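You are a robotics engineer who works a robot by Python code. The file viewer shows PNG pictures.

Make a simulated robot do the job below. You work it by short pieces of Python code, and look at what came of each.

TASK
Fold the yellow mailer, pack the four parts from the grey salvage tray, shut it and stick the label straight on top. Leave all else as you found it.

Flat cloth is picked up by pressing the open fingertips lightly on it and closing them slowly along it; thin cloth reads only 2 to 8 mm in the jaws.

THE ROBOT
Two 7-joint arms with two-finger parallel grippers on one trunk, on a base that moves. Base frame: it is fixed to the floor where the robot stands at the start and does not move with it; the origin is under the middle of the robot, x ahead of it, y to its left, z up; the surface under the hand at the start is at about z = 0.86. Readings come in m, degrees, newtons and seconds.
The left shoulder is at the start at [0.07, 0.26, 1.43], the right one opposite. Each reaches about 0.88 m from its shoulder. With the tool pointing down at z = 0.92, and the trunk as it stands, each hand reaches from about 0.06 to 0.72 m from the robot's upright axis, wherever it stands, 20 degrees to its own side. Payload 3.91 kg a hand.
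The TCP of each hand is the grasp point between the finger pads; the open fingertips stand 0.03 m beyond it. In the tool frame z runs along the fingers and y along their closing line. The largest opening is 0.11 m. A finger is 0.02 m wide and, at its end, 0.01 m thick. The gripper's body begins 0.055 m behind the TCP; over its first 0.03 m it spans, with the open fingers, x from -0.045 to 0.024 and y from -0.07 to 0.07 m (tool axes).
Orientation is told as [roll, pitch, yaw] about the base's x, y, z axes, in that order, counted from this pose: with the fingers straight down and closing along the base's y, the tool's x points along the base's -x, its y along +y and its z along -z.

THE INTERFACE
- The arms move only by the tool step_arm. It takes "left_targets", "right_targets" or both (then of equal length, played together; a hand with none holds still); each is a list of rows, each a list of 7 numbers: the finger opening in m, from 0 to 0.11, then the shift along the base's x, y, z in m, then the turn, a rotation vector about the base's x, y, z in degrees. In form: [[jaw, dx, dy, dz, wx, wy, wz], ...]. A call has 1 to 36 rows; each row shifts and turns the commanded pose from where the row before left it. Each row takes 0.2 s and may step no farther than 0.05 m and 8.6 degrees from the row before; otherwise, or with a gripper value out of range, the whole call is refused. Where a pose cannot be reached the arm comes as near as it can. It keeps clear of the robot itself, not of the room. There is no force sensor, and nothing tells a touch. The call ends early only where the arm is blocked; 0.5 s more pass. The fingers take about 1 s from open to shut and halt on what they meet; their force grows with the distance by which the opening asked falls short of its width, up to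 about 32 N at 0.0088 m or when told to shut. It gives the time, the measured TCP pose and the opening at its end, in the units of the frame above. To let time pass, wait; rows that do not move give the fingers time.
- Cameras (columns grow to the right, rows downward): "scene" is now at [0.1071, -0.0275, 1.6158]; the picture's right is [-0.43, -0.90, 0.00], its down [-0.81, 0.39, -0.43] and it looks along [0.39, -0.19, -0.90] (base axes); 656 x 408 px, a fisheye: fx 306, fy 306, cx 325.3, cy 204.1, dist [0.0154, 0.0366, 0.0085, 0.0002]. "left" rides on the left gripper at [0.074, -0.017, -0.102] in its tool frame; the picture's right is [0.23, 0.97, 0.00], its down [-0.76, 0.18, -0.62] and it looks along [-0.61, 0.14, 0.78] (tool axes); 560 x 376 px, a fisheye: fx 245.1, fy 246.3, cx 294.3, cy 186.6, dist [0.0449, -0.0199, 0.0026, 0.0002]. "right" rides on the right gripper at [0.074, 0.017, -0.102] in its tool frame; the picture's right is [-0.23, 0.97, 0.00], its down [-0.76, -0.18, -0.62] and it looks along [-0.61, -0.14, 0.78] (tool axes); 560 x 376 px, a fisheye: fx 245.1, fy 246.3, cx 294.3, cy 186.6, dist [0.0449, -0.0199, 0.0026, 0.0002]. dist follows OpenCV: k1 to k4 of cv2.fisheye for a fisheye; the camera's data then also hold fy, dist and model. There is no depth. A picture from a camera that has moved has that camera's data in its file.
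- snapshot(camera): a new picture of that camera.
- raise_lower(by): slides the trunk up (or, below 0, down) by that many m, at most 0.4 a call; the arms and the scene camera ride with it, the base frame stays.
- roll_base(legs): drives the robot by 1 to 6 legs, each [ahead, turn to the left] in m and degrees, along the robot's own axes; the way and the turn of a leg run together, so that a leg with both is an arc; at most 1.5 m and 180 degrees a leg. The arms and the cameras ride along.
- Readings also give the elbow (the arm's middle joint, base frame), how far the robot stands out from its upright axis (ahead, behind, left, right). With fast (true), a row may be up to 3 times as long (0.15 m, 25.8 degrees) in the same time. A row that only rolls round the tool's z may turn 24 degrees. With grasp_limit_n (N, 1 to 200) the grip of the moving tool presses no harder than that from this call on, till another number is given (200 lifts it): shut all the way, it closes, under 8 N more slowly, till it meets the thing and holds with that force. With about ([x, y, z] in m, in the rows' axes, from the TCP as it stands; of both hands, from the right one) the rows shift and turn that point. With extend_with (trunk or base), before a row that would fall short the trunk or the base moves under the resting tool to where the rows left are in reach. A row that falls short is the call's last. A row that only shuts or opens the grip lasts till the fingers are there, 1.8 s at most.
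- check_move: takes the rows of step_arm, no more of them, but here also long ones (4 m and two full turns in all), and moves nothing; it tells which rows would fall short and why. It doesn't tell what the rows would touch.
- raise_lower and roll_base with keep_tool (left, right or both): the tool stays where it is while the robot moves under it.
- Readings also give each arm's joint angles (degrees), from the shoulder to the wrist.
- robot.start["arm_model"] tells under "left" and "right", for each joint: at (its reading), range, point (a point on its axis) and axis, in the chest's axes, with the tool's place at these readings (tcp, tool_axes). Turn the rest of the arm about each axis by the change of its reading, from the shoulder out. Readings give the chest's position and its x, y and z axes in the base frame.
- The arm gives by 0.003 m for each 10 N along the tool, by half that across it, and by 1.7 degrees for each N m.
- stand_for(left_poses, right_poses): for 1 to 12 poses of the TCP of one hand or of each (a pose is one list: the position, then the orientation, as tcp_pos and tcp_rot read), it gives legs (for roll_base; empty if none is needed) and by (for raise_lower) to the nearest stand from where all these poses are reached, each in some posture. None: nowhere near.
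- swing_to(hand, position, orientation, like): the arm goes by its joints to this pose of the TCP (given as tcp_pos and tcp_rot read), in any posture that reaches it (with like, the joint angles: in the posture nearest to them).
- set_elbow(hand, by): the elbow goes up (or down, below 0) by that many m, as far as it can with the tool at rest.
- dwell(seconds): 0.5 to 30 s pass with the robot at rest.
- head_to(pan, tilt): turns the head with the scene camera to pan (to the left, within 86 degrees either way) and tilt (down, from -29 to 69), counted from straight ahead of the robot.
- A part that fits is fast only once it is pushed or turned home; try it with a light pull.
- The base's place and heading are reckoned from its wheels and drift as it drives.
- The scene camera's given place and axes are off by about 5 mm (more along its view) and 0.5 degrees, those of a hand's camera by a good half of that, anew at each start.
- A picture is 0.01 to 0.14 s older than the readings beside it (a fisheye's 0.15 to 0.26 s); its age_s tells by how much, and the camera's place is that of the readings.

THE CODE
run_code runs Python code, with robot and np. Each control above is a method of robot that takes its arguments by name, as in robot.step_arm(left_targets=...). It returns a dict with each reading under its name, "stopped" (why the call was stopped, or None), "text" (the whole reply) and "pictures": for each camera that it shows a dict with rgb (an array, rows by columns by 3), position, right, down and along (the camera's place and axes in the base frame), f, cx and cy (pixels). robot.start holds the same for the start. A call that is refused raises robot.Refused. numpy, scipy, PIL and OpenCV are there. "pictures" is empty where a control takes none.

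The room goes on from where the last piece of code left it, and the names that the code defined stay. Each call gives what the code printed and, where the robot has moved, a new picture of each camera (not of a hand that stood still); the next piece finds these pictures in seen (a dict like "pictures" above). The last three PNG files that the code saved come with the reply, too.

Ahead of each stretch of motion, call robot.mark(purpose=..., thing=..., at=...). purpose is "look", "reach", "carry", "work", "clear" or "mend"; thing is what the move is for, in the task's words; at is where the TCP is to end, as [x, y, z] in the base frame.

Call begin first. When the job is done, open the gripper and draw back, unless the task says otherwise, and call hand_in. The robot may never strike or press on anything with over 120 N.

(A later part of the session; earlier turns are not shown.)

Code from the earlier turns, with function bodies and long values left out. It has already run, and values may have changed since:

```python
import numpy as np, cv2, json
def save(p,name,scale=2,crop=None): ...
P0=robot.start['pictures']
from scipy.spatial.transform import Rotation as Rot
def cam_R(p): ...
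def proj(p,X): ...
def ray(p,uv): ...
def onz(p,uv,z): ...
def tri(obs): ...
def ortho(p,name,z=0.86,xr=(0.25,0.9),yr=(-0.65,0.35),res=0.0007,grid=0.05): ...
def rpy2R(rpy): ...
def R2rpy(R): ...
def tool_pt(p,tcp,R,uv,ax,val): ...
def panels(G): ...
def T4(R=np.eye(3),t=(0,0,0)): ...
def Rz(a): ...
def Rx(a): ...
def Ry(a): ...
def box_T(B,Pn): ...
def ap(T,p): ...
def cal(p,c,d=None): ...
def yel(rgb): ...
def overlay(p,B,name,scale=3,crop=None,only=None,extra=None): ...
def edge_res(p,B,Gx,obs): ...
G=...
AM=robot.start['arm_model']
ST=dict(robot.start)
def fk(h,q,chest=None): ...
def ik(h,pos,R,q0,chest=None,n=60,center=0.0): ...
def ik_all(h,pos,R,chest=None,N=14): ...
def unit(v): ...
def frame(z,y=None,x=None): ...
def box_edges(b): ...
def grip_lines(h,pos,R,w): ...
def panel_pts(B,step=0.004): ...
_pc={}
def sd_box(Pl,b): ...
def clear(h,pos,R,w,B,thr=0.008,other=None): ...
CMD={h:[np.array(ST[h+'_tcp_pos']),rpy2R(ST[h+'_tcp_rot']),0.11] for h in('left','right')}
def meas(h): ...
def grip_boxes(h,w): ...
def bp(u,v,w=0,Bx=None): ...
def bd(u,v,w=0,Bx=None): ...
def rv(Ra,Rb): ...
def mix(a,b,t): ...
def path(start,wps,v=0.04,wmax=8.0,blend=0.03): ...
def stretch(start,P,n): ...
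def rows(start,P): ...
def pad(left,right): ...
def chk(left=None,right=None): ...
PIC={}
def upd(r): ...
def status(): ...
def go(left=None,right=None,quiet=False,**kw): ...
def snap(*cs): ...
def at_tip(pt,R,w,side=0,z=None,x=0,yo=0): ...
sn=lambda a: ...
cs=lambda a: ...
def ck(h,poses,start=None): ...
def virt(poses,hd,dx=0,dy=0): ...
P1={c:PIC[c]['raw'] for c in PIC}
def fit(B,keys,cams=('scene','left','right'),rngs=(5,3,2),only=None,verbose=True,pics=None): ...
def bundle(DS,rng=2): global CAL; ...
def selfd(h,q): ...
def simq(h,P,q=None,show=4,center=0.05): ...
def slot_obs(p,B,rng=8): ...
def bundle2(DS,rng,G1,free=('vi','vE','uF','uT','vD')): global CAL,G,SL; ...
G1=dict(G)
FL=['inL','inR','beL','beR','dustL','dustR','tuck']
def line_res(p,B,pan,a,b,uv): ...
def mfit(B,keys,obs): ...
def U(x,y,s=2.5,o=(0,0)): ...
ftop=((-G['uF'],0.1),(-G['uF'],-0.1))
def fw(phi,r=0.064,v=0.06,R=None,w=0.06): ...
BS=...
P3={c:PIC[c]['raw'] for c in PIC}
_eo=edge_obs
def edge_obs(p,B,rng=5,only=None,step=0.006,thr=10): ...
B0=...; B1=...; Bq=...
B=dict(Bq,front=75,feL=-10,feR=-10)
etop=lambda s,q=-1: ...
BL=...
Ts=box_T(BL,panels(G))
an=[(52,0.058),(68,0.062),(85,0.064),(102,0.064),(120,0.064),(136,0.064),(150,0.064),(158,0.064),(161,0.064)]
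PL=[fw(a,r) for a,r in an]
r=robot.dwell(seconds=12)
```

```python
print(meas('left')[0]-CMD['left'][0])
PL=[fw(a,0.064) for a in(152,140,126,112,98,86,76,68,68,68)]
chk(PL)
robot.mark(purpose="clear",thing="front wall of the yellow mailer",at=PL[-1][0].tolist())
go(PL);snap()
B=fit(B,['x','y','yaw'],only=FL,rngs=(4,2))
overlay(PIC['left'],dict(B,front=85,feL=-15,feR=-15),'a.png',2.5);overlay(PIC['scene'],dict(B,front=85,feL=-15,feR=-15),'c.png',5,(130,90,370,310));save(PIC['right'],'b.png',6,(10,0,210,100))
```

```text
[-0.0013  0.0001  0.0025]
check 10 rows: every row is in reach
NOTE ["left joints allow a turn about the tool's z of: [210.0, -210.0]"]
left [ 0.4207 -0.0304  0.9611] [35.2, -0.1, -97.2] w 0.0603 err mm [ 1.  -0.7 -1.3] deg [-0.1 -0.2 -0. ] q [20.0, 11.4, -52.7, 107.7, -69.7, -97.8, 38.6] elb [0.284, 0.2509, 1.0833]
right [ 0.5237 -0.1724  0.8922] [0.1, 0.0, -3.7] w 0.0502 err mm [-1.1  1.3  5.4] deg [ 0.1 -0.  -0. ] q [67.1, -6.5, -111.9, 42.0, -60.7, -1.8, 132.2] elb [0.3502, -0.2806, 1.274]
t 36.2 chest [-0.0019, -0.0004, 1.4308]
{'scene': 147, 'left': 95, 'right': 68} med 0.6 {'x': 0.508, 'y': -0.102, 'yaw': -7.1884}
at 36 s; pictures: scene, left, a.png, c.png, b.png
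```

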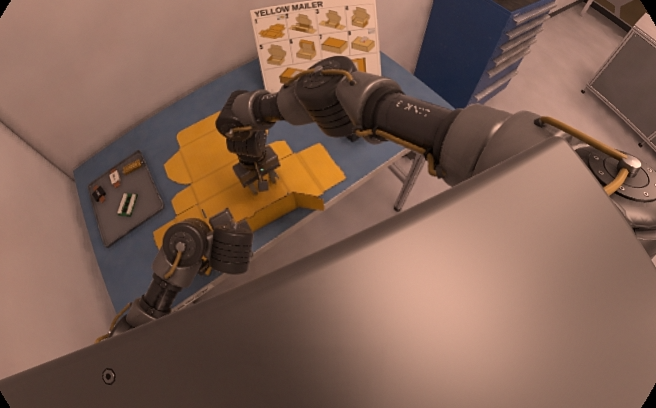

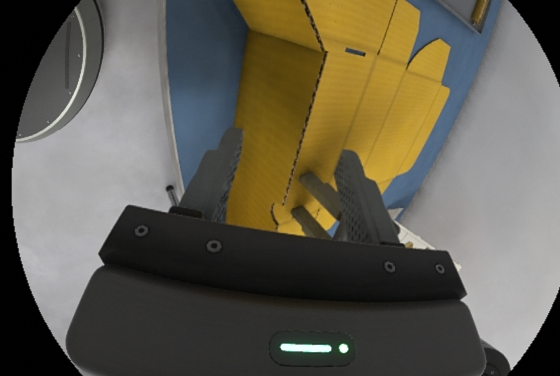

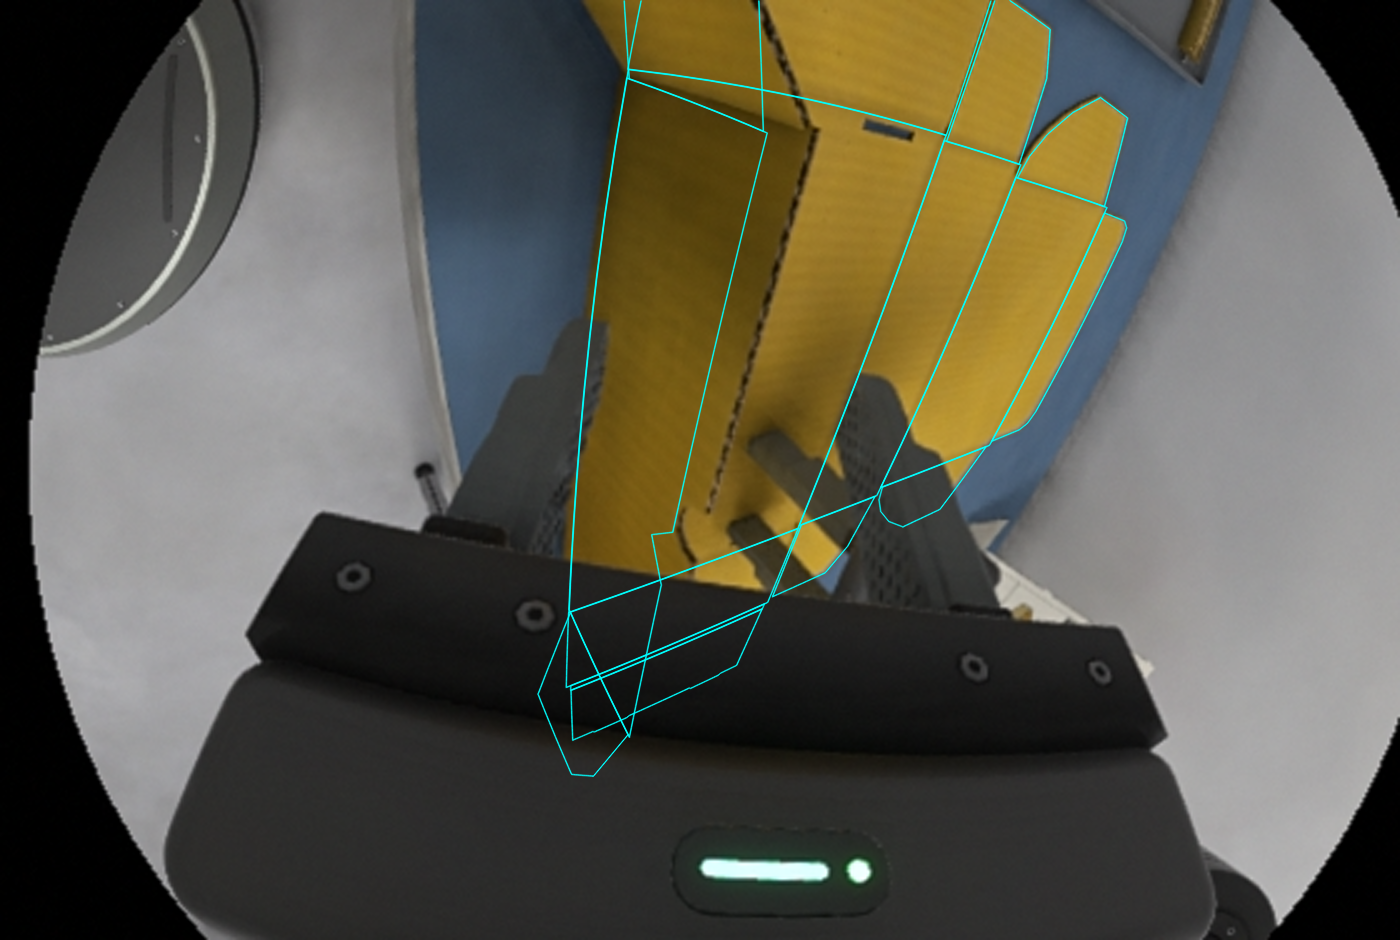

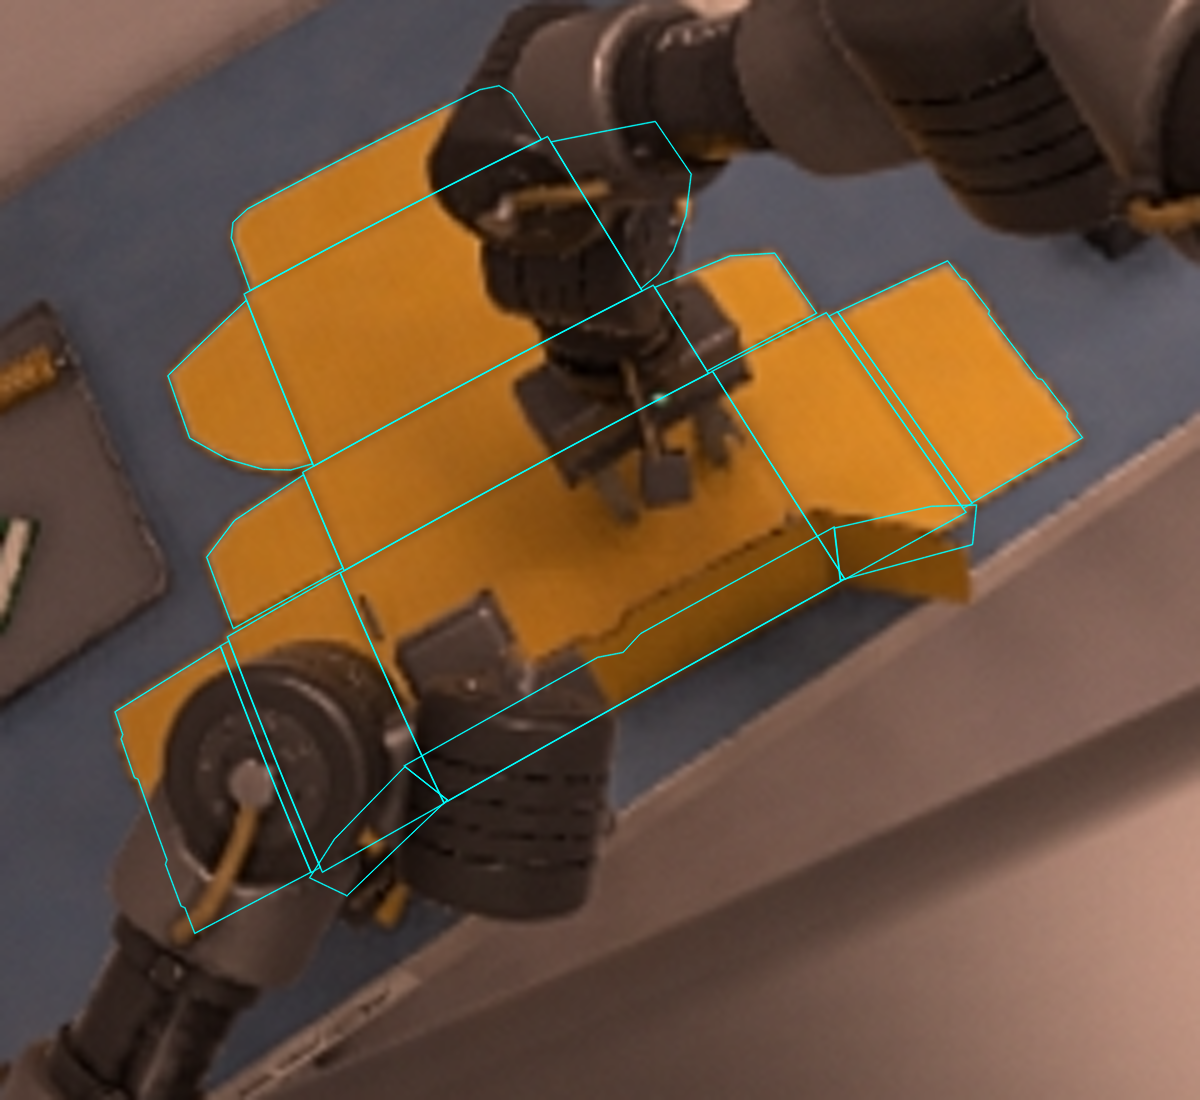

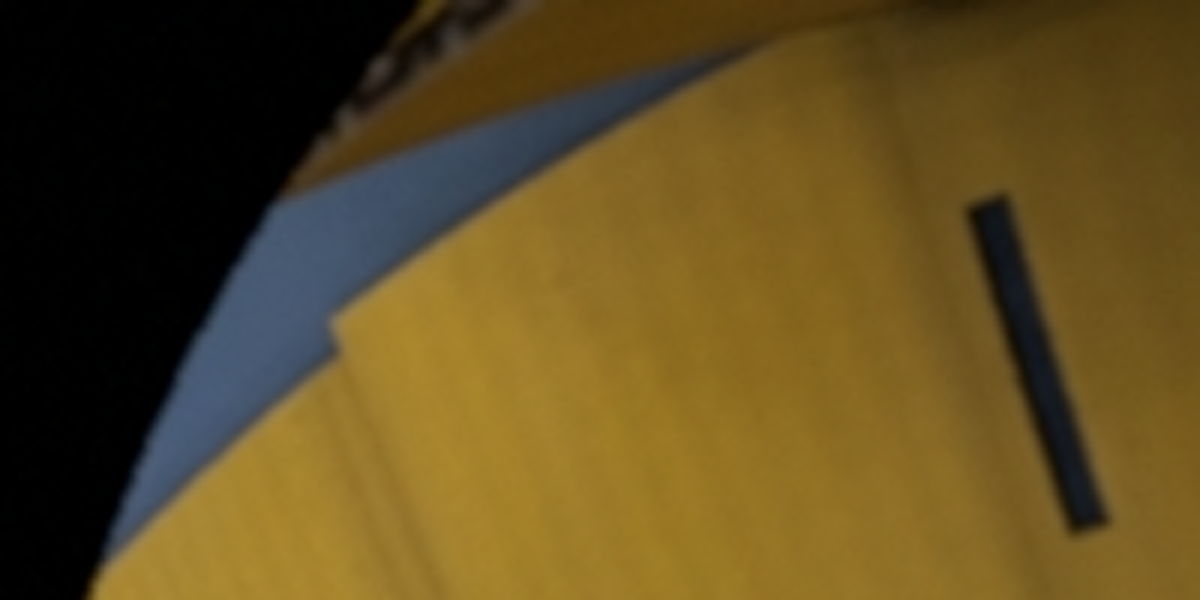

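```python
o5=(130,90)
B=mfit(dict(B,front=94,feL=-38,feR=-38),['front','feL','feR'],[('left',U(808,180),'front',*ftop),('left',U(720,490),'front',*ftop),('scene',U(740,553,5,o5),'front',*ftop),('left',U(765,15),'feL',*etop(1)),('scene',U(968,600,5,o5),'feR',(-(G['D']+0.003),-G['vE']))])
def fe_pose(e,s,tau,near,rho=0.058,zt=0.036,Bx=None):
    """far finger pushes the front ear (side s) to angle e; near pad at u=near"""
    hh=abs(0.00425*cs(e))+abs(0.01*sn(e))+0.001;a=e-np.degrees(np.arcsin(hh/rho))
    u=-G['D']+rho*sn(a)-0.00425;v=s*(G['ve']+rho*cs(a))
    R=frame(bd(sn(tau),0,-cs(tau)),x=bd(0,s));far=1 if (R[:,1]@bd(1,0))>0 else -1
    w=max(0.004,(u-near)/cs(tau))
    return at_tip(bp(u,v,zt),R,w,far)
spec=[(-50,28,-0.14),(-35,28,-0.13),(-15,26,-0.12),(5,23,-0.11),(25,20,-0.10),(45,17,-0.097),(65,14,-0.094),(85,11,-0.091),(105,8,-0.088),(125,5,-0.085),(143,3,-0.083),(157,2,-0.0825),(165,2,-0.0825)]
arc=[fe_pose(e,1,t,n) for e,t,n in spec]
a0=arc[0];c=CMD['left']
w1=[c[0]+bd(-0.045,0.005,0.004),c[1],0.03];w2=[a0[0]+bd(-0.012,-0.035,0.012),a0[1],0.006]
PL=path(c,[(*w1,0.025,0.02),(*w2,0.025,0.015),(*a0,0.015)])
for p in PL: print(p[0],round(p[2],3),clear('left',*p,B,thr=0.008))
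for (e,t,n),p in zip(spec,arc): print(e,p[0],round(p[2],3),clear('left',*p,dict(B,front=92,feL=max(e,-38)),thr=0.006,other=('right',*meas('right'))))
chk(PL+arc);simq('left',PL+arc,center=0.02);
```

```text
{'front': 95.8152, 'feL': -41.4658, 'feR': -44.6119} res [-0.3  0.1  0.8 -0.   1.1  0.3]
[ 0.3967 -0.0241  0.9645] 0.044 []
[ 0.3764 -0.0133  0.9621] 0.029 []
[0.3681 0.0058 0.951 ] 0.018 []
[0.3627 0.0251 0.9391] 0.01 []
[0.3646 0.041  0.9314] 0.006 []
[0.3703 0.0534 0.9269] 0.006 []
[0.3763 0.0655 0.9225] 0.006 []
-50 [0.3763 0.0655 0.9225] 0.006 []
-35 [0.3877 0.0773 0.9225] 0.005 [('tip+', 'feL', 3.0)]
-15 [0.4045 0.0879 0.921 ] 0.015 [('tip+', 'feL', 3.5)]
5 [0.422  0.0902 0.9196] 0.027 [('tip+', 'feL', 3.0)]
25 [0.4366 0.0861 0.9197] 0.034 [('tip+', 'feL', 3.0)]
45 [0.4468 0.0771 0.9191] 0.047 [('tip+', 'feL', 2.3)]
65 [0.455  0.0626 0.9194] 0.058 [('tip+', 'feL', 2.0), ('fin+', 'feL', 4.7)]
85 [0.4603 0.0433 0.9207] 0.064 [('tip+', 'feL', 1.4), ('fin+', 'feL', 2.2)]
105 [0.462  0.0233 0.9227] 0.062 [('tip+', 'feL', -0.3), ('fin+', 'feL', 0.3)]
125 [0.4602 0.0036 0.9248] 0.054 [('tip+', 'feL', -1.2), ('fin+', 'feL', 1.5)]
143 [ 0.455  -0.0121  0.9262] 0.042 [('tip-', 'front', 4.3), ('tip+', 'feL', -1.3), ('fin+', 'feL', 2.6)]
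157 [ 0.4485 -0.0213  0.9268] 0.029 [('tip-', 'front', 3.9), ('tip+', 'feL', -1.2), ('fin+', 'feL', 2.3)]
165 [ 0.4439 -0.025   0.9269] 0.021 [('tip-', 'front', 3.9), ('tip+', 'feL', -1.6), ('fin+', 'feL', 1.0)]
check 20 rows: every row is in reach
left 0 [  16   12  -52  112  -67 -101   35] e 0.0 0.0 self 0.008 elb [0.26 0.26 1.08]
left 1 [  13   13  -52  115  -65 -102   34] e 0.0 0.0 self 0.005 elb [0.24 0.27 1.07]
left 4 [  9  21 -50 117 -61 -94  30] e 0.0 0.0 self 0.013 elb [0.23 0.33 1.08]
left 8 [ 14  29 -55 117 -59 -87  35] e 0.0 0.0 self 0.025 elb [0.27 0.37 1.1 ]
left 11 [  1   8 -10 109 -71 -88  -1] e 0.0 0.0 self 0.005 elb [0.17 0.27 1.06]
left 12 [  2   1  -3 106 -71 -92 -10] e 0.0 0.0 self -0.0 elb [0.17 0.23 1.05]
left 13 [  4  -4   0 103 -68 -96 -16] e 0.0 0.0 self -0.005 elb [0.17 0.2  1.06]
left 14 [  6  -7   1  99 -65 -99 -20] e 0.0 0.0 self -0.009 elb [0.18 0.17 1.06]
left 15 [   8  -10    1   96  -62 -102  -22] e 0.0 0.0 self -0.013 elb [0.19 0.15 1.07]
left 16 [  10  -12    0   93  -59 -105  -24] e 0.0 0.0 self -0.016 elb [0.2  0.14 1.07]
left 17 [  10  -14   -1   91  -57 -106  -25] e 0.0 0.0 self -0.018 elb [0.2  0.13 1.07]
left 18 [  10  -14   -3   91  -55 -107  -25] e 0.0 0.0 self -0.019 elb [0.2  0.12 1.08]
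left 19 [  10  -14   -4   91  -54 -107  -25] e 0.0 0.0 self -0.019 elb [0.19 0.12 1.07]
at 36 s; pictures: scene
```

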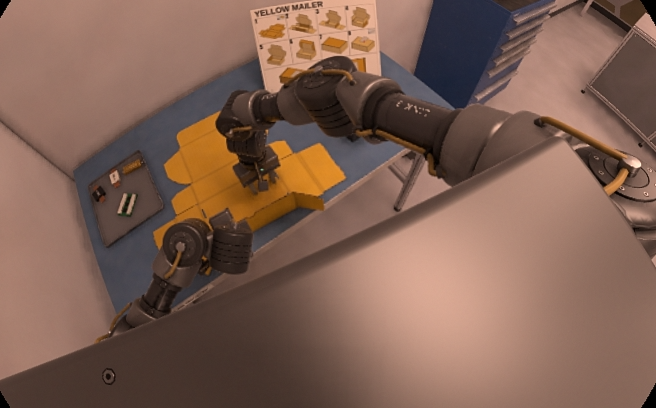

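```python
def pts_of(B,names,step=0.003):
    Pn=panels(G);Ts=box_T(B,Pn)
    if ('base',step) not in _pc: panel_pts(B,step)
    return np.concatenate([ap(Ts[n],_pc[(n,step)]) for n in names])
def touch(h,pose,B,names,d,parts,gap=0.001,back=0.03):
    "slide the pose along d (from 'back' behind) until the given gripper parts touch the panels"
    X=pts_of(B,names);bx=grip_boxes(h,pose[2]);d=unit(d);t=-back
    for i in range(80):
        Pl=(X-pose[0]-t*d)@pose[1];m=min(sd_box(Pl,bx[k]).min() for k in parts)-gap
        if m<2e-4 or t>back: break
        t+=m
    if t>back: print('no touch')
    return [pose[0]+t*d,pose[1],pose[2]]
def tdir(tau,sig): return bd(sn(tau)*cs(sig),sn(sig),-cs(tau)*cs(sig))
def fe_pose(h,e,s,tau,sig,near,rho=0.058,zt=0.036,xs=None):
    hh=abs(0.00425*cs(e))+abs(0.01*sn(e))+0.001;a=e-np.degrees(np.arcsin(hh/rho))
    u=-G['D']+rho*sn(a)-0.00425;v=s*(G['ve']+rho*cs(a))
    z=tdir(tau,s*sig);R=frame(z,y=bd(1,0)) 
    if R[:,0]@bd(0,xs or s)<0: R=frame(z,y=bd(-1,0))
    far=1 if (R[:,1]@bd(1,0))>0 else -1;k='+' if far>0 else '-'
    w=max(0.004,(u-near)/cs(tau));n='feL' if s>0 else 'feR'
    p=at_tip(bp(u,v,zt),R,w,far)
    return touch(h,p,dict(B,front=91.5,**{n:e}),[n],bd(cs(e),-s*sn(e)),['tip'+k,'fin'+k])
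def ik(h,pos,R,q0,chest=None,n=60,center=0.0):
    rg=np.array(AM[h]['range']);q=np.array(q0,float);mid=rg.mean(1);hw=(rg[:,1]-rg[:,0])/2
    for it in range(n):
        p,Rc,pts,axs=fk(h,q,chest)
        e=np.r_[pos-p,0.3*Rot.from_matrix(R@Rc.T).as_rotvec()]
        J=np.vstack([np.cross(axs,p-pts).T,0.3*axs.T]);z=(q-mid)/hw;W=np.ones(7)
        for rep in range(3):
            Jw=J*W;Ji=Jw.T@np.linalg.inv(Jw@Jw.T+1e-4*np.eye(6));dq=W*(Ji@e)
            dq+=(np.eye(7)-np.linalg.pinv(J)@J)@(-center*np.sign(z)*np.maximum(np.abs(z)-0.7,0)*5)*(it<n-8)
            bad=((q>=rg[:,1]-1.01)&(dq>0))|((q<=rg[:,0]+1.01)&(dq<0))
            if not bad.any(): break
            W[bad]=1e-3
        dq*=min(1,0.15/max(np.abs(dq).max(),1e-9))
        q=np.clip(q+np.degrees(dq),rg[:,0]+1,rg[:,1]-1)
        if center==0 and np.linalg.norm(e)<2e-4: break
    p,Rc,_,_=fk(h,q,chest)
    return q,np.linalg.norm(pos-p),np.degrees(Rot.from_matrix(R@Rc.T).magnitude())
spec=[(-54,30,20,-0.14),(-35,30,22,-0.13),(-15,29,22,-0.125),(5,27,21,-0.115),(25,25,18,-0.105),(45,23,13,-0.10),(65,21,7,-0.096),(85,19,2,-0.092),(105,17,0,-0.089),(125,16,0,-0.086),(143,15,0,-0.084),(156,14,0,-0.083),(164,14,0,-0.083)]
arc=[fe_pose('left',e,1,t,sg,n) for e,t,sg,n in spec]
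a0=arc[0];c=CMD['left']
w1=[c[0]+bd(-0.045,0.005,0.004),mix(c,a0,0.3)[1],0.03];w2=[a0[0]+bd(-0.010,-0.035,0.012),a0[1],0.006]
PL=path(c,[(*w1,0.025,0.02),(*w2,0.025,0.015),(*a0,0.015)])
for p in PL: print(p[0],round(p[2],3),clear('left',*p,B,thr=0.008))
for (e,t,sg,n),p in zip(spec,arc): print(e,p[0],round(p[2],3),clear('left',*p,dict(B,front=91.5,feL=max(e,-41)),thr=0.006,other=('right',*meas('right'))))
chk(PL+arc);simq('left',PL+arc,center=0.02,show=2);
```

```text
[ 0.398  -0.0245  0.9644] 0.045 []
[ 0.3781 -0.0156  0.9623] 0.03 []
[0.3687 0.0003 0.9501] 0.018 []
[0.3637 0.0166 0.937 ] 0.009 []
[0.3656 0.0309 0.9293] 0.005 []
[0.3705 0.0426 0.925 ] 0.005 []
[0.3755 0.0544 0.9208] 0.004 []
-54 [0.3755 0.0544 0.9208] 0.004 []
-35 [0.3898 0.0684 0.9202] 0.005 [('tip+', 'feL', 1.8)]
-15 [0.4033 0.0795 0.9173] 0.021 [('tip+', 'feL', 0.7)]
5 [0.4192 0.0823 0.9157] 0.033 [('tip+', 'feL', 0.9)]
25 [0.4326 0.0793 0.9155] 0.041 [('tip+', 'feL', 1.5), ('fin+', 'feL', 5.7)]
45 [0.4427 0.0725 0.9145] 0.052 [('tip+', 'feL', 1.6), ('fin+', 'feL', 2.3)]
65 [0.4504 0.0608 0.9141] 0.062 [('tip+', 'feL', 1.7), ('fin+', 'feL', 1.1)]
85 [0.4557 0.0433 0.9147] 0.067 [('tip+', 'feL', 1.0), ('fin+', 'feL', 1.1)]
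105 [0.4582 0.027  0.9164] 0.066 [('tip+', 'feL', 1.6), ('fin+', 'feL', 1.2)]
125 [0.4585 0.0092 0.9182] 0.057 [('tip-', 'front', 3.0), ('tip+', 'feL', 1.7), ('fin+', 'feL', 1.1)]
143 [ 0.4553 -0.0072  0.9206] 0.044 [('tip-', 'front', -0.6), ('tip+', 'feL', 1.2), ('fin+', 'feL', 1.7)]
156 [ 0.4504 -0.0176  0.9226] 0.031 [('tip-', 'front', -2.3), ('fin-', 'front', 5.6), ('tip+', 'feL', 1.1), ('fin+', 'feL', 2.4)]
164 [ 0.4461 -0.0226  0.9236] 0.023 [('tip-', 'front', -3.2), ('fin-', 'front', 5.3), ('tip+', 'feL', 1.0), ('fin+', 'feL', 2.0)]
check 20 rows: left hand would fall short: row 2, 3, 4 (row 2: the arm would meet the robot's body; short by 0.015 m and 3.0 degrees; another posture of the arm reaches the last pose; with extend_with the robot looks for a place from which the rows are in reach)
left 0 [  14    9  -49  110  -66 -104   29] e 0.0 0.0 self -0.001 elb [0.25 0.25 1.07]
left 1 [  11    8  -48  111  -63 -110   23] e 0.0 0.0 self -0.013 elb [0.22 0.24 1.06]
left 2 [  10    9  -51  110  -57 -114   17] e 0.0 0.0 self -0.021 elb [0.22 0.25 1.06]
left 3 [  18   15  -70  109  -27 -114    4] e 0.0 0.0 self -0.027 elb [0.27 0.27 1.08]
left 4 [  18   16  -70  108  -27 -114    3] e 0.0 0.0 self -0.027 elb [0.27 0.28 1.08]
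left 5 [  18   18  -70  108  -26 -113    3] e 0.0 0.0 self -0.026 elb [0.27 0.29 1.08]
left 6 [  18   20  -70  109  -26 -111    3] e 0.0 0.0 self -0.024 elb [0.27 0.31 1.09]
left 7 [  18   20  -70  109  -26 -111    3] e 0.0 0.0 self -0.024 elb [0.28 0.31 1.09]
left 8 [  19   21  -69  108  -26 -111    0] e 0.0 0.0 self -0.024 elb [0.28 0.31 1.09]
left 9 [  18   23  -66  108  -25 -109   -2] e 0.0 0.0 self -0.021 elb [0.28 0.32 1.09]
left 10 [  17   23  -62  107  -23 -106   -7] e 0.0 0.0 self -0.018 elb [0.28 0.33 1.09]
left 11 [  16   23  -57  106  -22 -102  -11] e 0.0 0.0 self -0.013 elb [0.27 0.33 1.09]
left 12 [ 13  22 -50 106 -20 -97 -16] e 0.0 0.0 self -0.006 elb [0.25 0.33 1.08]
left 13 [  9  18 -41 106 -19 -92 -24] e 0.0 0.0 self 0.0 elb [0.23 0.31 1.07]
left 14 [  6  13 -32 105 -20 -90 -31] e 0.0 0.0 self 0.004 elb [0.21 0.29 1.06]
left 15 [  5   8 -28 103 -21 -90 -34] e 0.0 0.0 self 0.004 elb [0.2  0.26 1.06]
left 16 [  7   6 -29 101 -20 -92 -34] e 0.0 0.0 self 0.002 elb [0.2  0.24 1.06]
left 17 [  8   5 -30 100 -20 -93 -33] e 0.0 0.0 self -0.0 elb [0.21 0.23 1.06]
left 18 [  8   3 -31  99 -20 -94 -33] e 0.0 0.0 self -0.002 elb [0.21 0.22 1.06]
left 19 [  9   3 -32 100 -19 -95 -32] e 0.0 0.0 self -0.003 elb [0.21 0.22 1.06]
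at 36 s; pictures: scene
```

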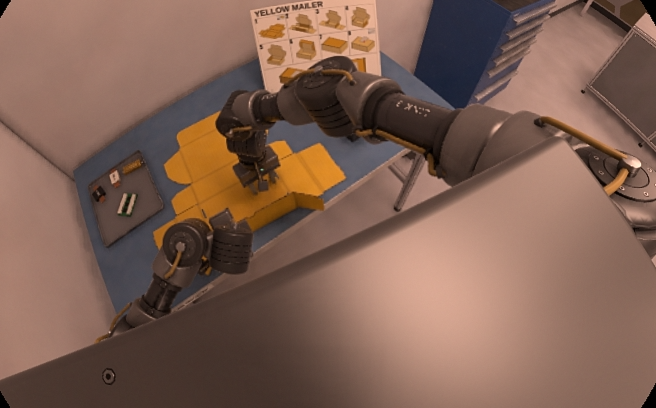

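```python
spec=[(-56,30,-16,-0.14),(-35,30,-18,-0.13),(-15,29,-18,-0.125),(5,27,-18,-0.115),(25,25,-18,-0.105),(45,23,-17,-0.10),(65,21,-16,-0.097),(85,18,-15,-0.094),(105,15,-15,-0.092),(125,12,-15,-0.089),(143,10,-15,-0.087),(156,8,-15,-0.086),(164,7,-15,-0.0855)]
arc=[fe_pose('left',e,1,t,sg,n,rho=0.056) for e,t,sg,n in spec]
a0=arc[0];c=CMD['left']
w1=[c[0]+bd(-0.045,0.008,0.004),mix(c,a0,0.6)[1],0.03];w2=[a0[0]+bd(-0.012,-0.035,0.012),a0[1],0.006]
PL=path(c,[(*w1,0.025,0.02),(*w2,0.025,0.015),(*a0,0.015)])
for p in PL: print(p[0],round(p[2],3),clear('left',*p,B,thr=0.008))
for (e,t,sg,n),p in zip(spec,arc): print(e,p[0],round(p[2],3),clear('left',*p,dict(B,front=91.5,feL=max(e,-41)),thr=0.006,other=('right',*meas('right'))))
chk(PL+arc);simq('left',PL+arc,center=0.02,show=2);
```

```text
[ 0.3971 -0.0226  0.9645] 0.044 []
[ 0.377  -0.011   0.9622] 0.029 []
[0.3683 0.0077 0.9506] 0.019 []
[0.3625 0.0266 0.9382] 0.01 []
[0.3642 0.0426 0.9302] 0.006 []
[0.37   0.0549 0.9256] 0.005 []
[0.3759 0.0671 0.9212] 0.005 []
-56 [0.3759 0.0671 0.9212] 0.005 []
-35 [0.3902 0.0849 0.9205] 0.007 [('tip+', 'feL', 1.5)]
-15 [0.4042 0.0941 0.9175] 0.022 [('tip+', 'feL', 1.2)]
5 [0.4207 0.095  0.916 ] 0.033 [('tip+', 'feL', 1.1)]
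25 [0.4347 0.0899 0.9156] 0.04 [('tip+', 'feL', 1.0)]
45 [0.4441 0.08   0.9147] 0.051 [('tip+', 'feL', 1.5)]
65 [0.4506 0.0655 0.9141] 0.062 [('tip+', 'feL', 1.3)]
85 [0.4551 0.0477 0.9153] 0.067 [('tip+', 'feL', 1.2)]
105 [0.4562 0.0296 0.9173] 0.066 [('tip+', 'feL', 0.8)]
125 [0.4548 0.0116 0.92  ] 0.058 [('tip+', 'feL', 0.7), ('fin+', 'feL', 3.3)]
143 [ 0.4505 -0.0027  0.9222] 0.045 [('tip+', 'feL', 1.1), ('fin+', 'feL', 1.2)]
156 [ 0.4471 -0.0106  0.9239] 0.033 [('tip-', 'front', 5.0), ('tip+', 'feL', 1.0), ('fin+', 'feL', 1.4)]
164 [ 0.4444 -0.0144  0.9247] 0.024 [('tip-', 'front', 3.6), ('tip+', 'feL', 1.1), ('fin+', 'feL', 1.6)]
check 20 rows: every row is in reach
left 0 [ 17  15 -52 114 -67 -94  39] e 0.0 0.0 self 0.021 elb [0.27 0.28 1.08]
left 2 [ 42  26 -92 120 -56 -80  71] e 0.0 0.0 self 0.039 elb [0.39 0.32 1.17]
left 4 [  67   21 -146  121   18  -72   49] e 0.0 0.0 self 0.049 elb [0.47 0.28 1.26]
left 6 [  61   29 -142  120   27  -67   32] e 0.0 0.0 self 0.044 elb [0.45 0.33 1.25]
left 8 [  58   37 -136  119   25  -60   27] e 0.0 0.0 self 0.049 elb [0.43 0.38 1.25]
left 10 [  60   41 -127  116    5  -53   39] e 0.0 0.0 self 0.062 elb [0.43 0.4  1.26]
left 12 [  61   39 -120  112  -14  -48   51] e 0.0 0.0 self 0.071 elb [0.44 0.38 1.27]
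left 14 [  63   33 -113  107  -32  -43   62] e 0.0 0.0 self 0.08 elb [0.45 0.34 1.27]
left 16 [  64   27 -109  102  -42  -36   69] e 0.0 0.0 self 0.088 elb [0.46 0.3  1.27]
left 18 [  64   24 -107  100  -47  -32   72] e 0.0 0.0 self 0.091 elb [0.47 0.28 1.27]
left 19 [  64   23 -106   99  -49  -31   72] e 0.0 0.0 self 0.092 elb [0.47 0.28 1.27]
at 36 s; pictures: scene
```

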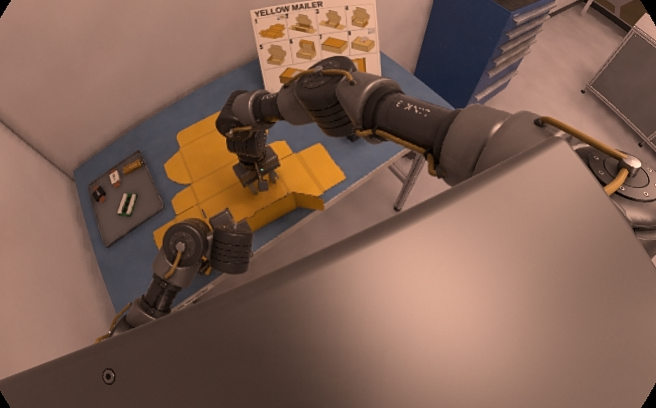

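```python
def nullcurve(h,pose,q0,step=4,n=60,pr=4):
    out=[]
    rg=np.array(AM[h]['range'])
    for sg in(1,-1):
        q,ep,er=ik(h,pose[0],pose[1],q0,n=80);prev=None;seq=[]
        for i in range(n):
            p,Rc,pts,axs=fk(h,q);J=np.vstack([np.cross(axs,p-pts).T,0.3*axs.T]);nv=np.linalg.svd(J)[2][-1]
            if prev is None: nv=nv*sg*np.sign(nv[4])
            elif nv@prev<0: nv=-nv
            prev=nv;q2=q+nv*step
            if (q2<rg[:,0]+1).any() or (q2>rg[:,1]-1).any(): break
            q,ep,er=ik(h,pose[0],pose[1],q2,n=8);seq.append(q)
        out=seq[::-1]+out if sg==-1 else seq
    for q in out[::pr]: print(np.round(q).astype(int),'self',round(selfd(h,q),3),'elb',np.round(fk(h,q)[2][3],3))
    return out
nullcurve('left',CMD['left'],ST['left_joint angles']);print()
nullcurve('left',a0,[5,0,-20,110,0,-60,-60]);print()
nullcurve('left',arc[-1],[5,0,-20,100,0,-90,-60]);
```

```text
[  17    8  -46  106  -82 -100   43] self 0.01 elb [0.262 0.232 1.076]
[ 20  12 -53 108 -66 -98  36] self 0.014 elb [0.283 0.255 1.085]
[ 22  15 -59 109 -54 -96  30] self 0.011 elb [0.298 0.269 1.093]
[ 25  17 -65 110 -41 -95  23] self 0.006 elb [0.311 0.28  1.101]
[ 27  19 -71 111 -28 -95  16] self 0.002 elb [0.323 0.288 1.11 ]
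[ 30  20 -78 111 -16 -94   9] self -0.001 elb [0.336 0.292 1.118]
[ 33  21 -84 112  -3 -94   3] self -0.002 elb [0.347 0.293 1.127]
[ 36  21 -90 111  10 -94  -4] self -0.003 elb [0.359 0.29  1.135]
[ 38  21 -97 111  23 -94 -11] self -0.003 elb [0.37  0.284 1.143]
[  41   19 -103  111   35  -95  -18] self -0.004 elb [0.381 0.274 1.15 ]
[  44   18 -109  110   48  -96  -25] self -0.005 elb [0.391 0.261 1.158]
[  47   15 -115  109   61  -97  -31] self -0.006 elb [0.4   0.245 1.166]
[  50   13 -121  108   73  -98  -37] self -0.007 elb [0.409 0.226 1.176]

[-24 -21  11 120 -22 -66 -78] self 0.056 elb [-0.015  0.138  1.093]
[-24 -12   2 120 -18 -65 -69] self 0.05 elb [-0.01   0.193  1.08 ]
[-23  -2  -6 120 -14 -64 -60] self 0.046 elb [0.006 0.247 1.072]
[-21   9 -17 120  -9 -64 -49] self 0.042 elb [0.039 0.31  1.069]
[-17  18 -26 120  -5 -64 -41] self 0.04 elb [0.074 0.353 1.074]
[-12  25 -36 120  -1 -63 -33] self 0.039 elb [0.115 0.386 1.082]
[ -6  31 -46 120   3 -63 -25] self 0.039 elb [0.157 0.41  1.095]
[  1  36 -57 120   7 -64 -18] self 0.039 elb [0.199 0.425 1.11 ]
[  9  39 -69 120  10 -64 -12] self 0.038 elb [0.238 0.433 1.126]
[ 17  41 -80 120  13 -64  -5] self 0.038 elb [0.276 0.433 1.142]
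[ 26  42 -92 120  16 -64   1] self 0.038 elb [0.311 0.428 1.16 ]
[  35   42 -104  120   18  -65    7] self 0.037 elb [0.344 0.418 1.178]
[  43   40 -115  120   21  -65   13] self 0.038 elb [0.376 0.402 1.197]
[  51   37 -126  120   23  -66   21] self 0.04 elb [0.407 0.379 1.217]
[  58   32 -137  120   26  -67   28] self 0.042 elb [0.434 0.349 1.238]

[  7 -22  19  96 -74 -97 -27] self -0.007 elb [0.169 0.091 1.082]
[  5 -20  14  98 -61 -96 -36] self -0.004 elb [0.158 0.101 1.077]
[  3 -19  10  99 -49 -95 -44] self 0.001 elb [0.149 0.11  1.073]
[  2 -17   5 100 -36 -94 -53] self 0.007 elb [0.142 0.119 1.07 ]
[  1 -16   1 101 -24 -94 -61] self 0.013 elb [0.138 0.127 1.067]
[  0 -14  -4 102 -11 -94 -69] self 0.019 elb [0.137 0.135 1.065]
[  0 -13  -9 102   5 -94 -79] self 0.02 elb [0.139 0.143 1.063]
[  1 -11 -14 102  18 -94 -88] self 0.02 elb [0.145 0.149 1.062]
[  2 -10 -18 101  31 -94 -96] self 0.02 elb [0.153 0.153 1.061]
[   4   -9  -22  100   44  -95 -105] self 0.018 elb [0.163 0.156 1.061]
[   6   -8  -25   98   57  -95 -113] self 0.017 elb [0.175 0.158 1.062]
[   8   -7  -29   97   69  -97 -122] self 0.014 elb [0.19  0.16  1.064]
[  11   -5  -33   94   82  -98 -130] self 0.012 elb [0.207 0.162 1.067]
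at 36 s; pictures: none, as the robot has not moved
```

```python
c=CMD['left'];Rup=Rot.from_rotvec(np.radians(-12)*bd(0,1)).as_matrix()@c[1]
PL=path(c,[(c[0]+bd(-0.008,0,0.035),mix(c,[c[0],Rup,0],0.4)[1],0.06,0.02,0.02),(c[0]+bd(0.03,0.0,0.085),Rup,0.06,0.025)])
c=CMD['right'];PR=path(c,[(c[0]+[0,0,0.03],c[1],0.05,0.02,0.02),(c[0]+[-0.01,-0.09,0.135],c[1],0.03,0.035)])
n=max(len(PL),len(PR));PL=stretch(CMD['left'],PL,n);PR=stretch(CMD['right'],PR,n)
for a,b in zip(PL,PR): print(clear('left',*a,B,other=('right',*b)))
chk(PL,PR);simq('left',PL,center=0.02,show=1);simq('right',PR,center=0.02);
```

```text
[]
[]
[]
[]
[]
[]
check 6 rows: every row is in reach
left 0 [  19   12  -52  111  -67 -100   35] e 0.0 0.0 self 0.008 elb [0.28 0.25 1.08]
left 1 [  18   12  -52  114  -64 -103   32] e 0.0 0.0 self 0.003 elb [0.27 0.26 1.08]
left 2 [  19   12  -53  116  -62 -104   30] e 0.0 0.0 self -0.001 elb [0.28 0.26 1.08]
left 3 [  20   12  -53  117  -61 -105   29] e 0.0 0.0 self -0.003 elb [0.29 0.25 1.09]
left 4 [  22   12  -53  118  -60 -106   28] e 0.0 0.0 self -0.005 elb [0.29 0.25 1.09]
left 5 [  23   13  -53  118  -60 -106   27] e 0.0 0.0 self -0.006 elb [0.3  0.25 1.09]
right 0 [  68   -5 -110   44  -62   -4  133] e 0.0 0.0 self 0.103 elb [ 0.35 -0.29  1.28]
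right 4 [  77   10 -103   69  -71   -6  139] e 0.0 0.0 self 0.104 elb [ 0.35 -0.39  1.34]
right 5 [  80   13 -103   73  -73   -5  140] e 0.0 0.0 self 0.104 elb [ 0.35 -0.41  1.36]
at 36 s; pictures: scene
```

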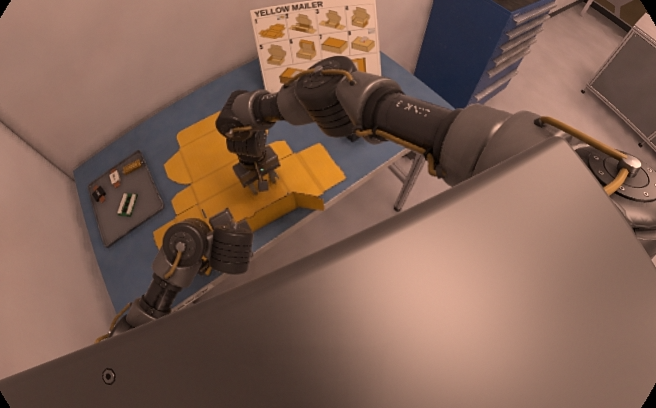

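```python
c=CMD['left'];Rup=Rot.from_rotvec(np.radians(-14)*bd(0,1)+np.radians(-8)*bd(1,0)).as_matrix()@c[1]
PL=path(c,[(c[0]+bd(-0.004,0,0.035),mix(c,[c[0],Rup,0],0.5)[1],0.06,0.02,0.02),(c[0]+bd(0.04,0.0,0.07),Rup,0.06,0.025)])
c=CMD['right'];PR=path(c,[(c[0]+[0,0,0.03],c[1],0.05,0.02,0.02),(c[0]+[-0.01,-0.07,0.13],c[1],0.03,0.035)])
n=max(len(PL),len(PR));PL=stretch(CMD['left'],PL,n);PR=stretch(CMD['right'],PR,n)
for a,b in zip(PL,PR): print(clear('left',*a,B,other=('right',*b)))
chk(PL,PR);simq('left',PL,center=0.02,show=2)
robot.mark(purpose="clear",thing="yellow mailer",at=PL[-1][0].tolist())
if go(PL,PR):
    robot.mark(purpose="reach",thing="yellow mailer (a stand away from the wall)",at=[0.44,0.0,1.03])
    r=robot.roll_base(legs=[[0.07,-52],[0.08,62],[-0.13,0]]);upd(r);print(r['text'])
    for h in CMD: CMD[h][:2]=meas(h)[:2]
```

```text
[]
[]
[]
[]
[]
check 5 rows: every row is in reach
left 0 [ 21  13 -55 112 -67 -99  39] e 0.0 0.0 self 0.014 elb [0.29 0.26 1.09]
left 2 [ 27  16 -62 116 -64 -99  45] e 0.0 0.0 self 0.016 elb [0.32 0.27 1.11]
left 4 [ 35  19 -68 117 -64 -97  53] e 0.0 0.0 self 0.016 elb [0.36 0.28 1.14]
NOTE ["left joints allow a turn about the tool's z of: [230.0, -130.0]", "right joints allow a turn about the tool's z of: [30.0, -330.0]"]
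left [ 0.4581 -0.0353  1.0328] [48.8, -7.8, -98.2] w 0.0603 err mm [-1.3 -0.6  0.4] deg [ 0.2  0.3 -0.1] q [32.2, 17.5, -63.9, 116.8, -68.0, -98.1, 52.2] elb [0.355, 0.274, 1.1258]
right [ 0.5145 -0.2446  1.0181] [0.0, -0.3, -3.6] w 0.0305 err mm [-0.3 -0.9  1.3] deg [-0.  -0.3  0.1] q [80.6, 11.2, -104.7, 73.9, -71.5, -4.6, 143.1] elb [0.3531, -0.4006, 1.3611]
t 38.5 chest [-0.0003, 0.0005, 1.4299]
t: 45.5
left_tcp_pos: [0.4481, -0.03, 1.0321]
left_tcp_rot: [48.7, -7.7, -87.4]
left_gripper_width: 0.0603
left_joint angles: [32.3, 17.6, -64.1, 116.9, -68.0, -98.1, 52.4]
left_elbow: [0.2866, 0.2523, 1.1277]
right_tcp_pos: [0.5423, -0.2272, 1.0151]
right_tcp_rot: [0.0, -0.2, 7.0]
right_gripper_width: 0.0305
right_joint angles: [80.6, 11.2, -104.6, 74.0, -71.6, -4.7, 143.1]
right_elbow: [0.4147, -0.4092, 1.361]
trunk travel left (down, up): [-0.94, 0.0]
robot x, y, heading: [-0.008, -0.0795, -3.0]
stands out: [0.621, 0.284, 0.418, 0.381]
chest position: [-0.0082, -0.0816, 1.4298]
chest axes: [[0.9986, -0.0534, -0.0016], [0.0534, 0.9986, 0.0001], [0.0016, -0.0002, 1.0]]
head pan, tilt: [-25.7, 64.4]
at 46 s; pictures: scene, right, left
```

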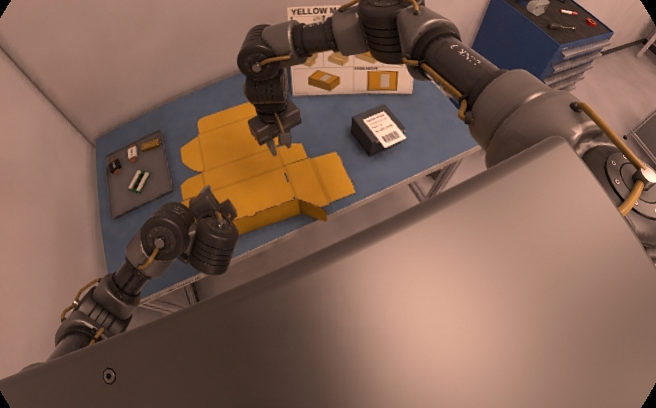

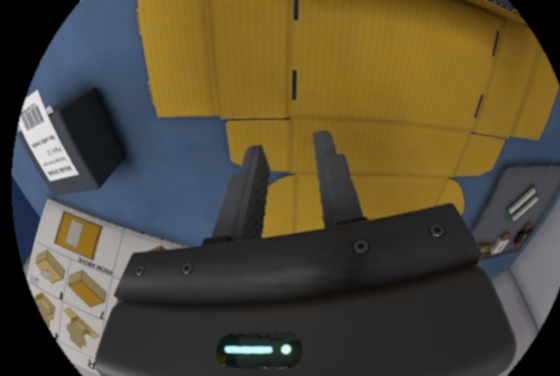

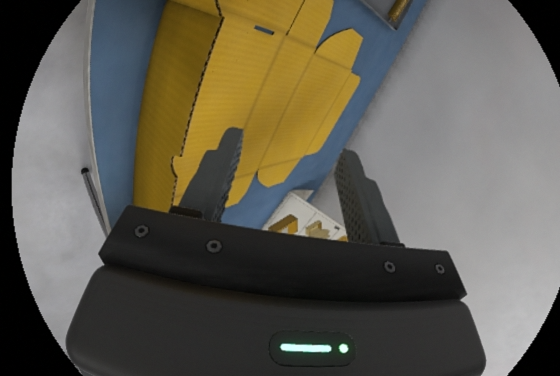

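```python
r=robot.dwell(seconds=0.5);upd(r);snap()
for h in CMD: CMD[h][:2]=meas(h)[:2]
B=fit(B,['x','y','yaw'],cams=('scene',),only=FL,rngs=(9,6,3,2))
for c in('left','right'): fit(B,['x','y','yaw'],cams=(c,),only=FL,rngs=(6,3,2))
B=fit(B,['x','y','yaw'],only=FL,rngs=(4,2))
overlay(PIC['left'],B,'a.png',2.5);overlay(PIC['scene'],B,'b.png',5,(160,80,420,270))
ortho(PIC['scene'],'c.png',z=0.8595,xr=(0.28,1.08),yr=(-0.9,0.42),res=0.0009);status()
```

```text
{'scene': 131} med 0.16 {'x': 0.5071, 'y': -0.1028, 'yaw': -7.5961}
{'left': 113} med 0.15 {'x': 0.509, 'y': -0.1011, 'yaw': -7.699}
{'right': 80} med 0.15 {'x': 0.5095, 'y': -0.1026, 'yaw': -7.5866}
{'scene': 131, 'left': 113, 'right': 80} med 0.56 {'x': 0.509, 'y': -0.1025, 'yaw': -7.5879}
left [ 0.4463 -0.0303  1.0308] [48.7, -7.7, -87.4] w 0.0603 err mm [0. 0. 0.] deg [0. 0. 0.] q [32.2, 17.6, -64.0, 116.9, -67.9, -98.1, 52.2] elb [0.2859, 0.2522, 1.1251]
right [ 0.5408 -0.2267  1.0175] [0.0, -0.3, 7.0] w 0.0305 err mm [0. 0. 0.] deg [0. 0. 0.] q [80.6, 11.2, -104.6, 74.0, -71.6, -4.7, 143.1] elb [0.4147, -0.4092, 1.361]
t 46.0 chest [-0.0108, -0.0817, 1.4296]
at 46 s; pictures: scene, a.png, b.png, c.png
```

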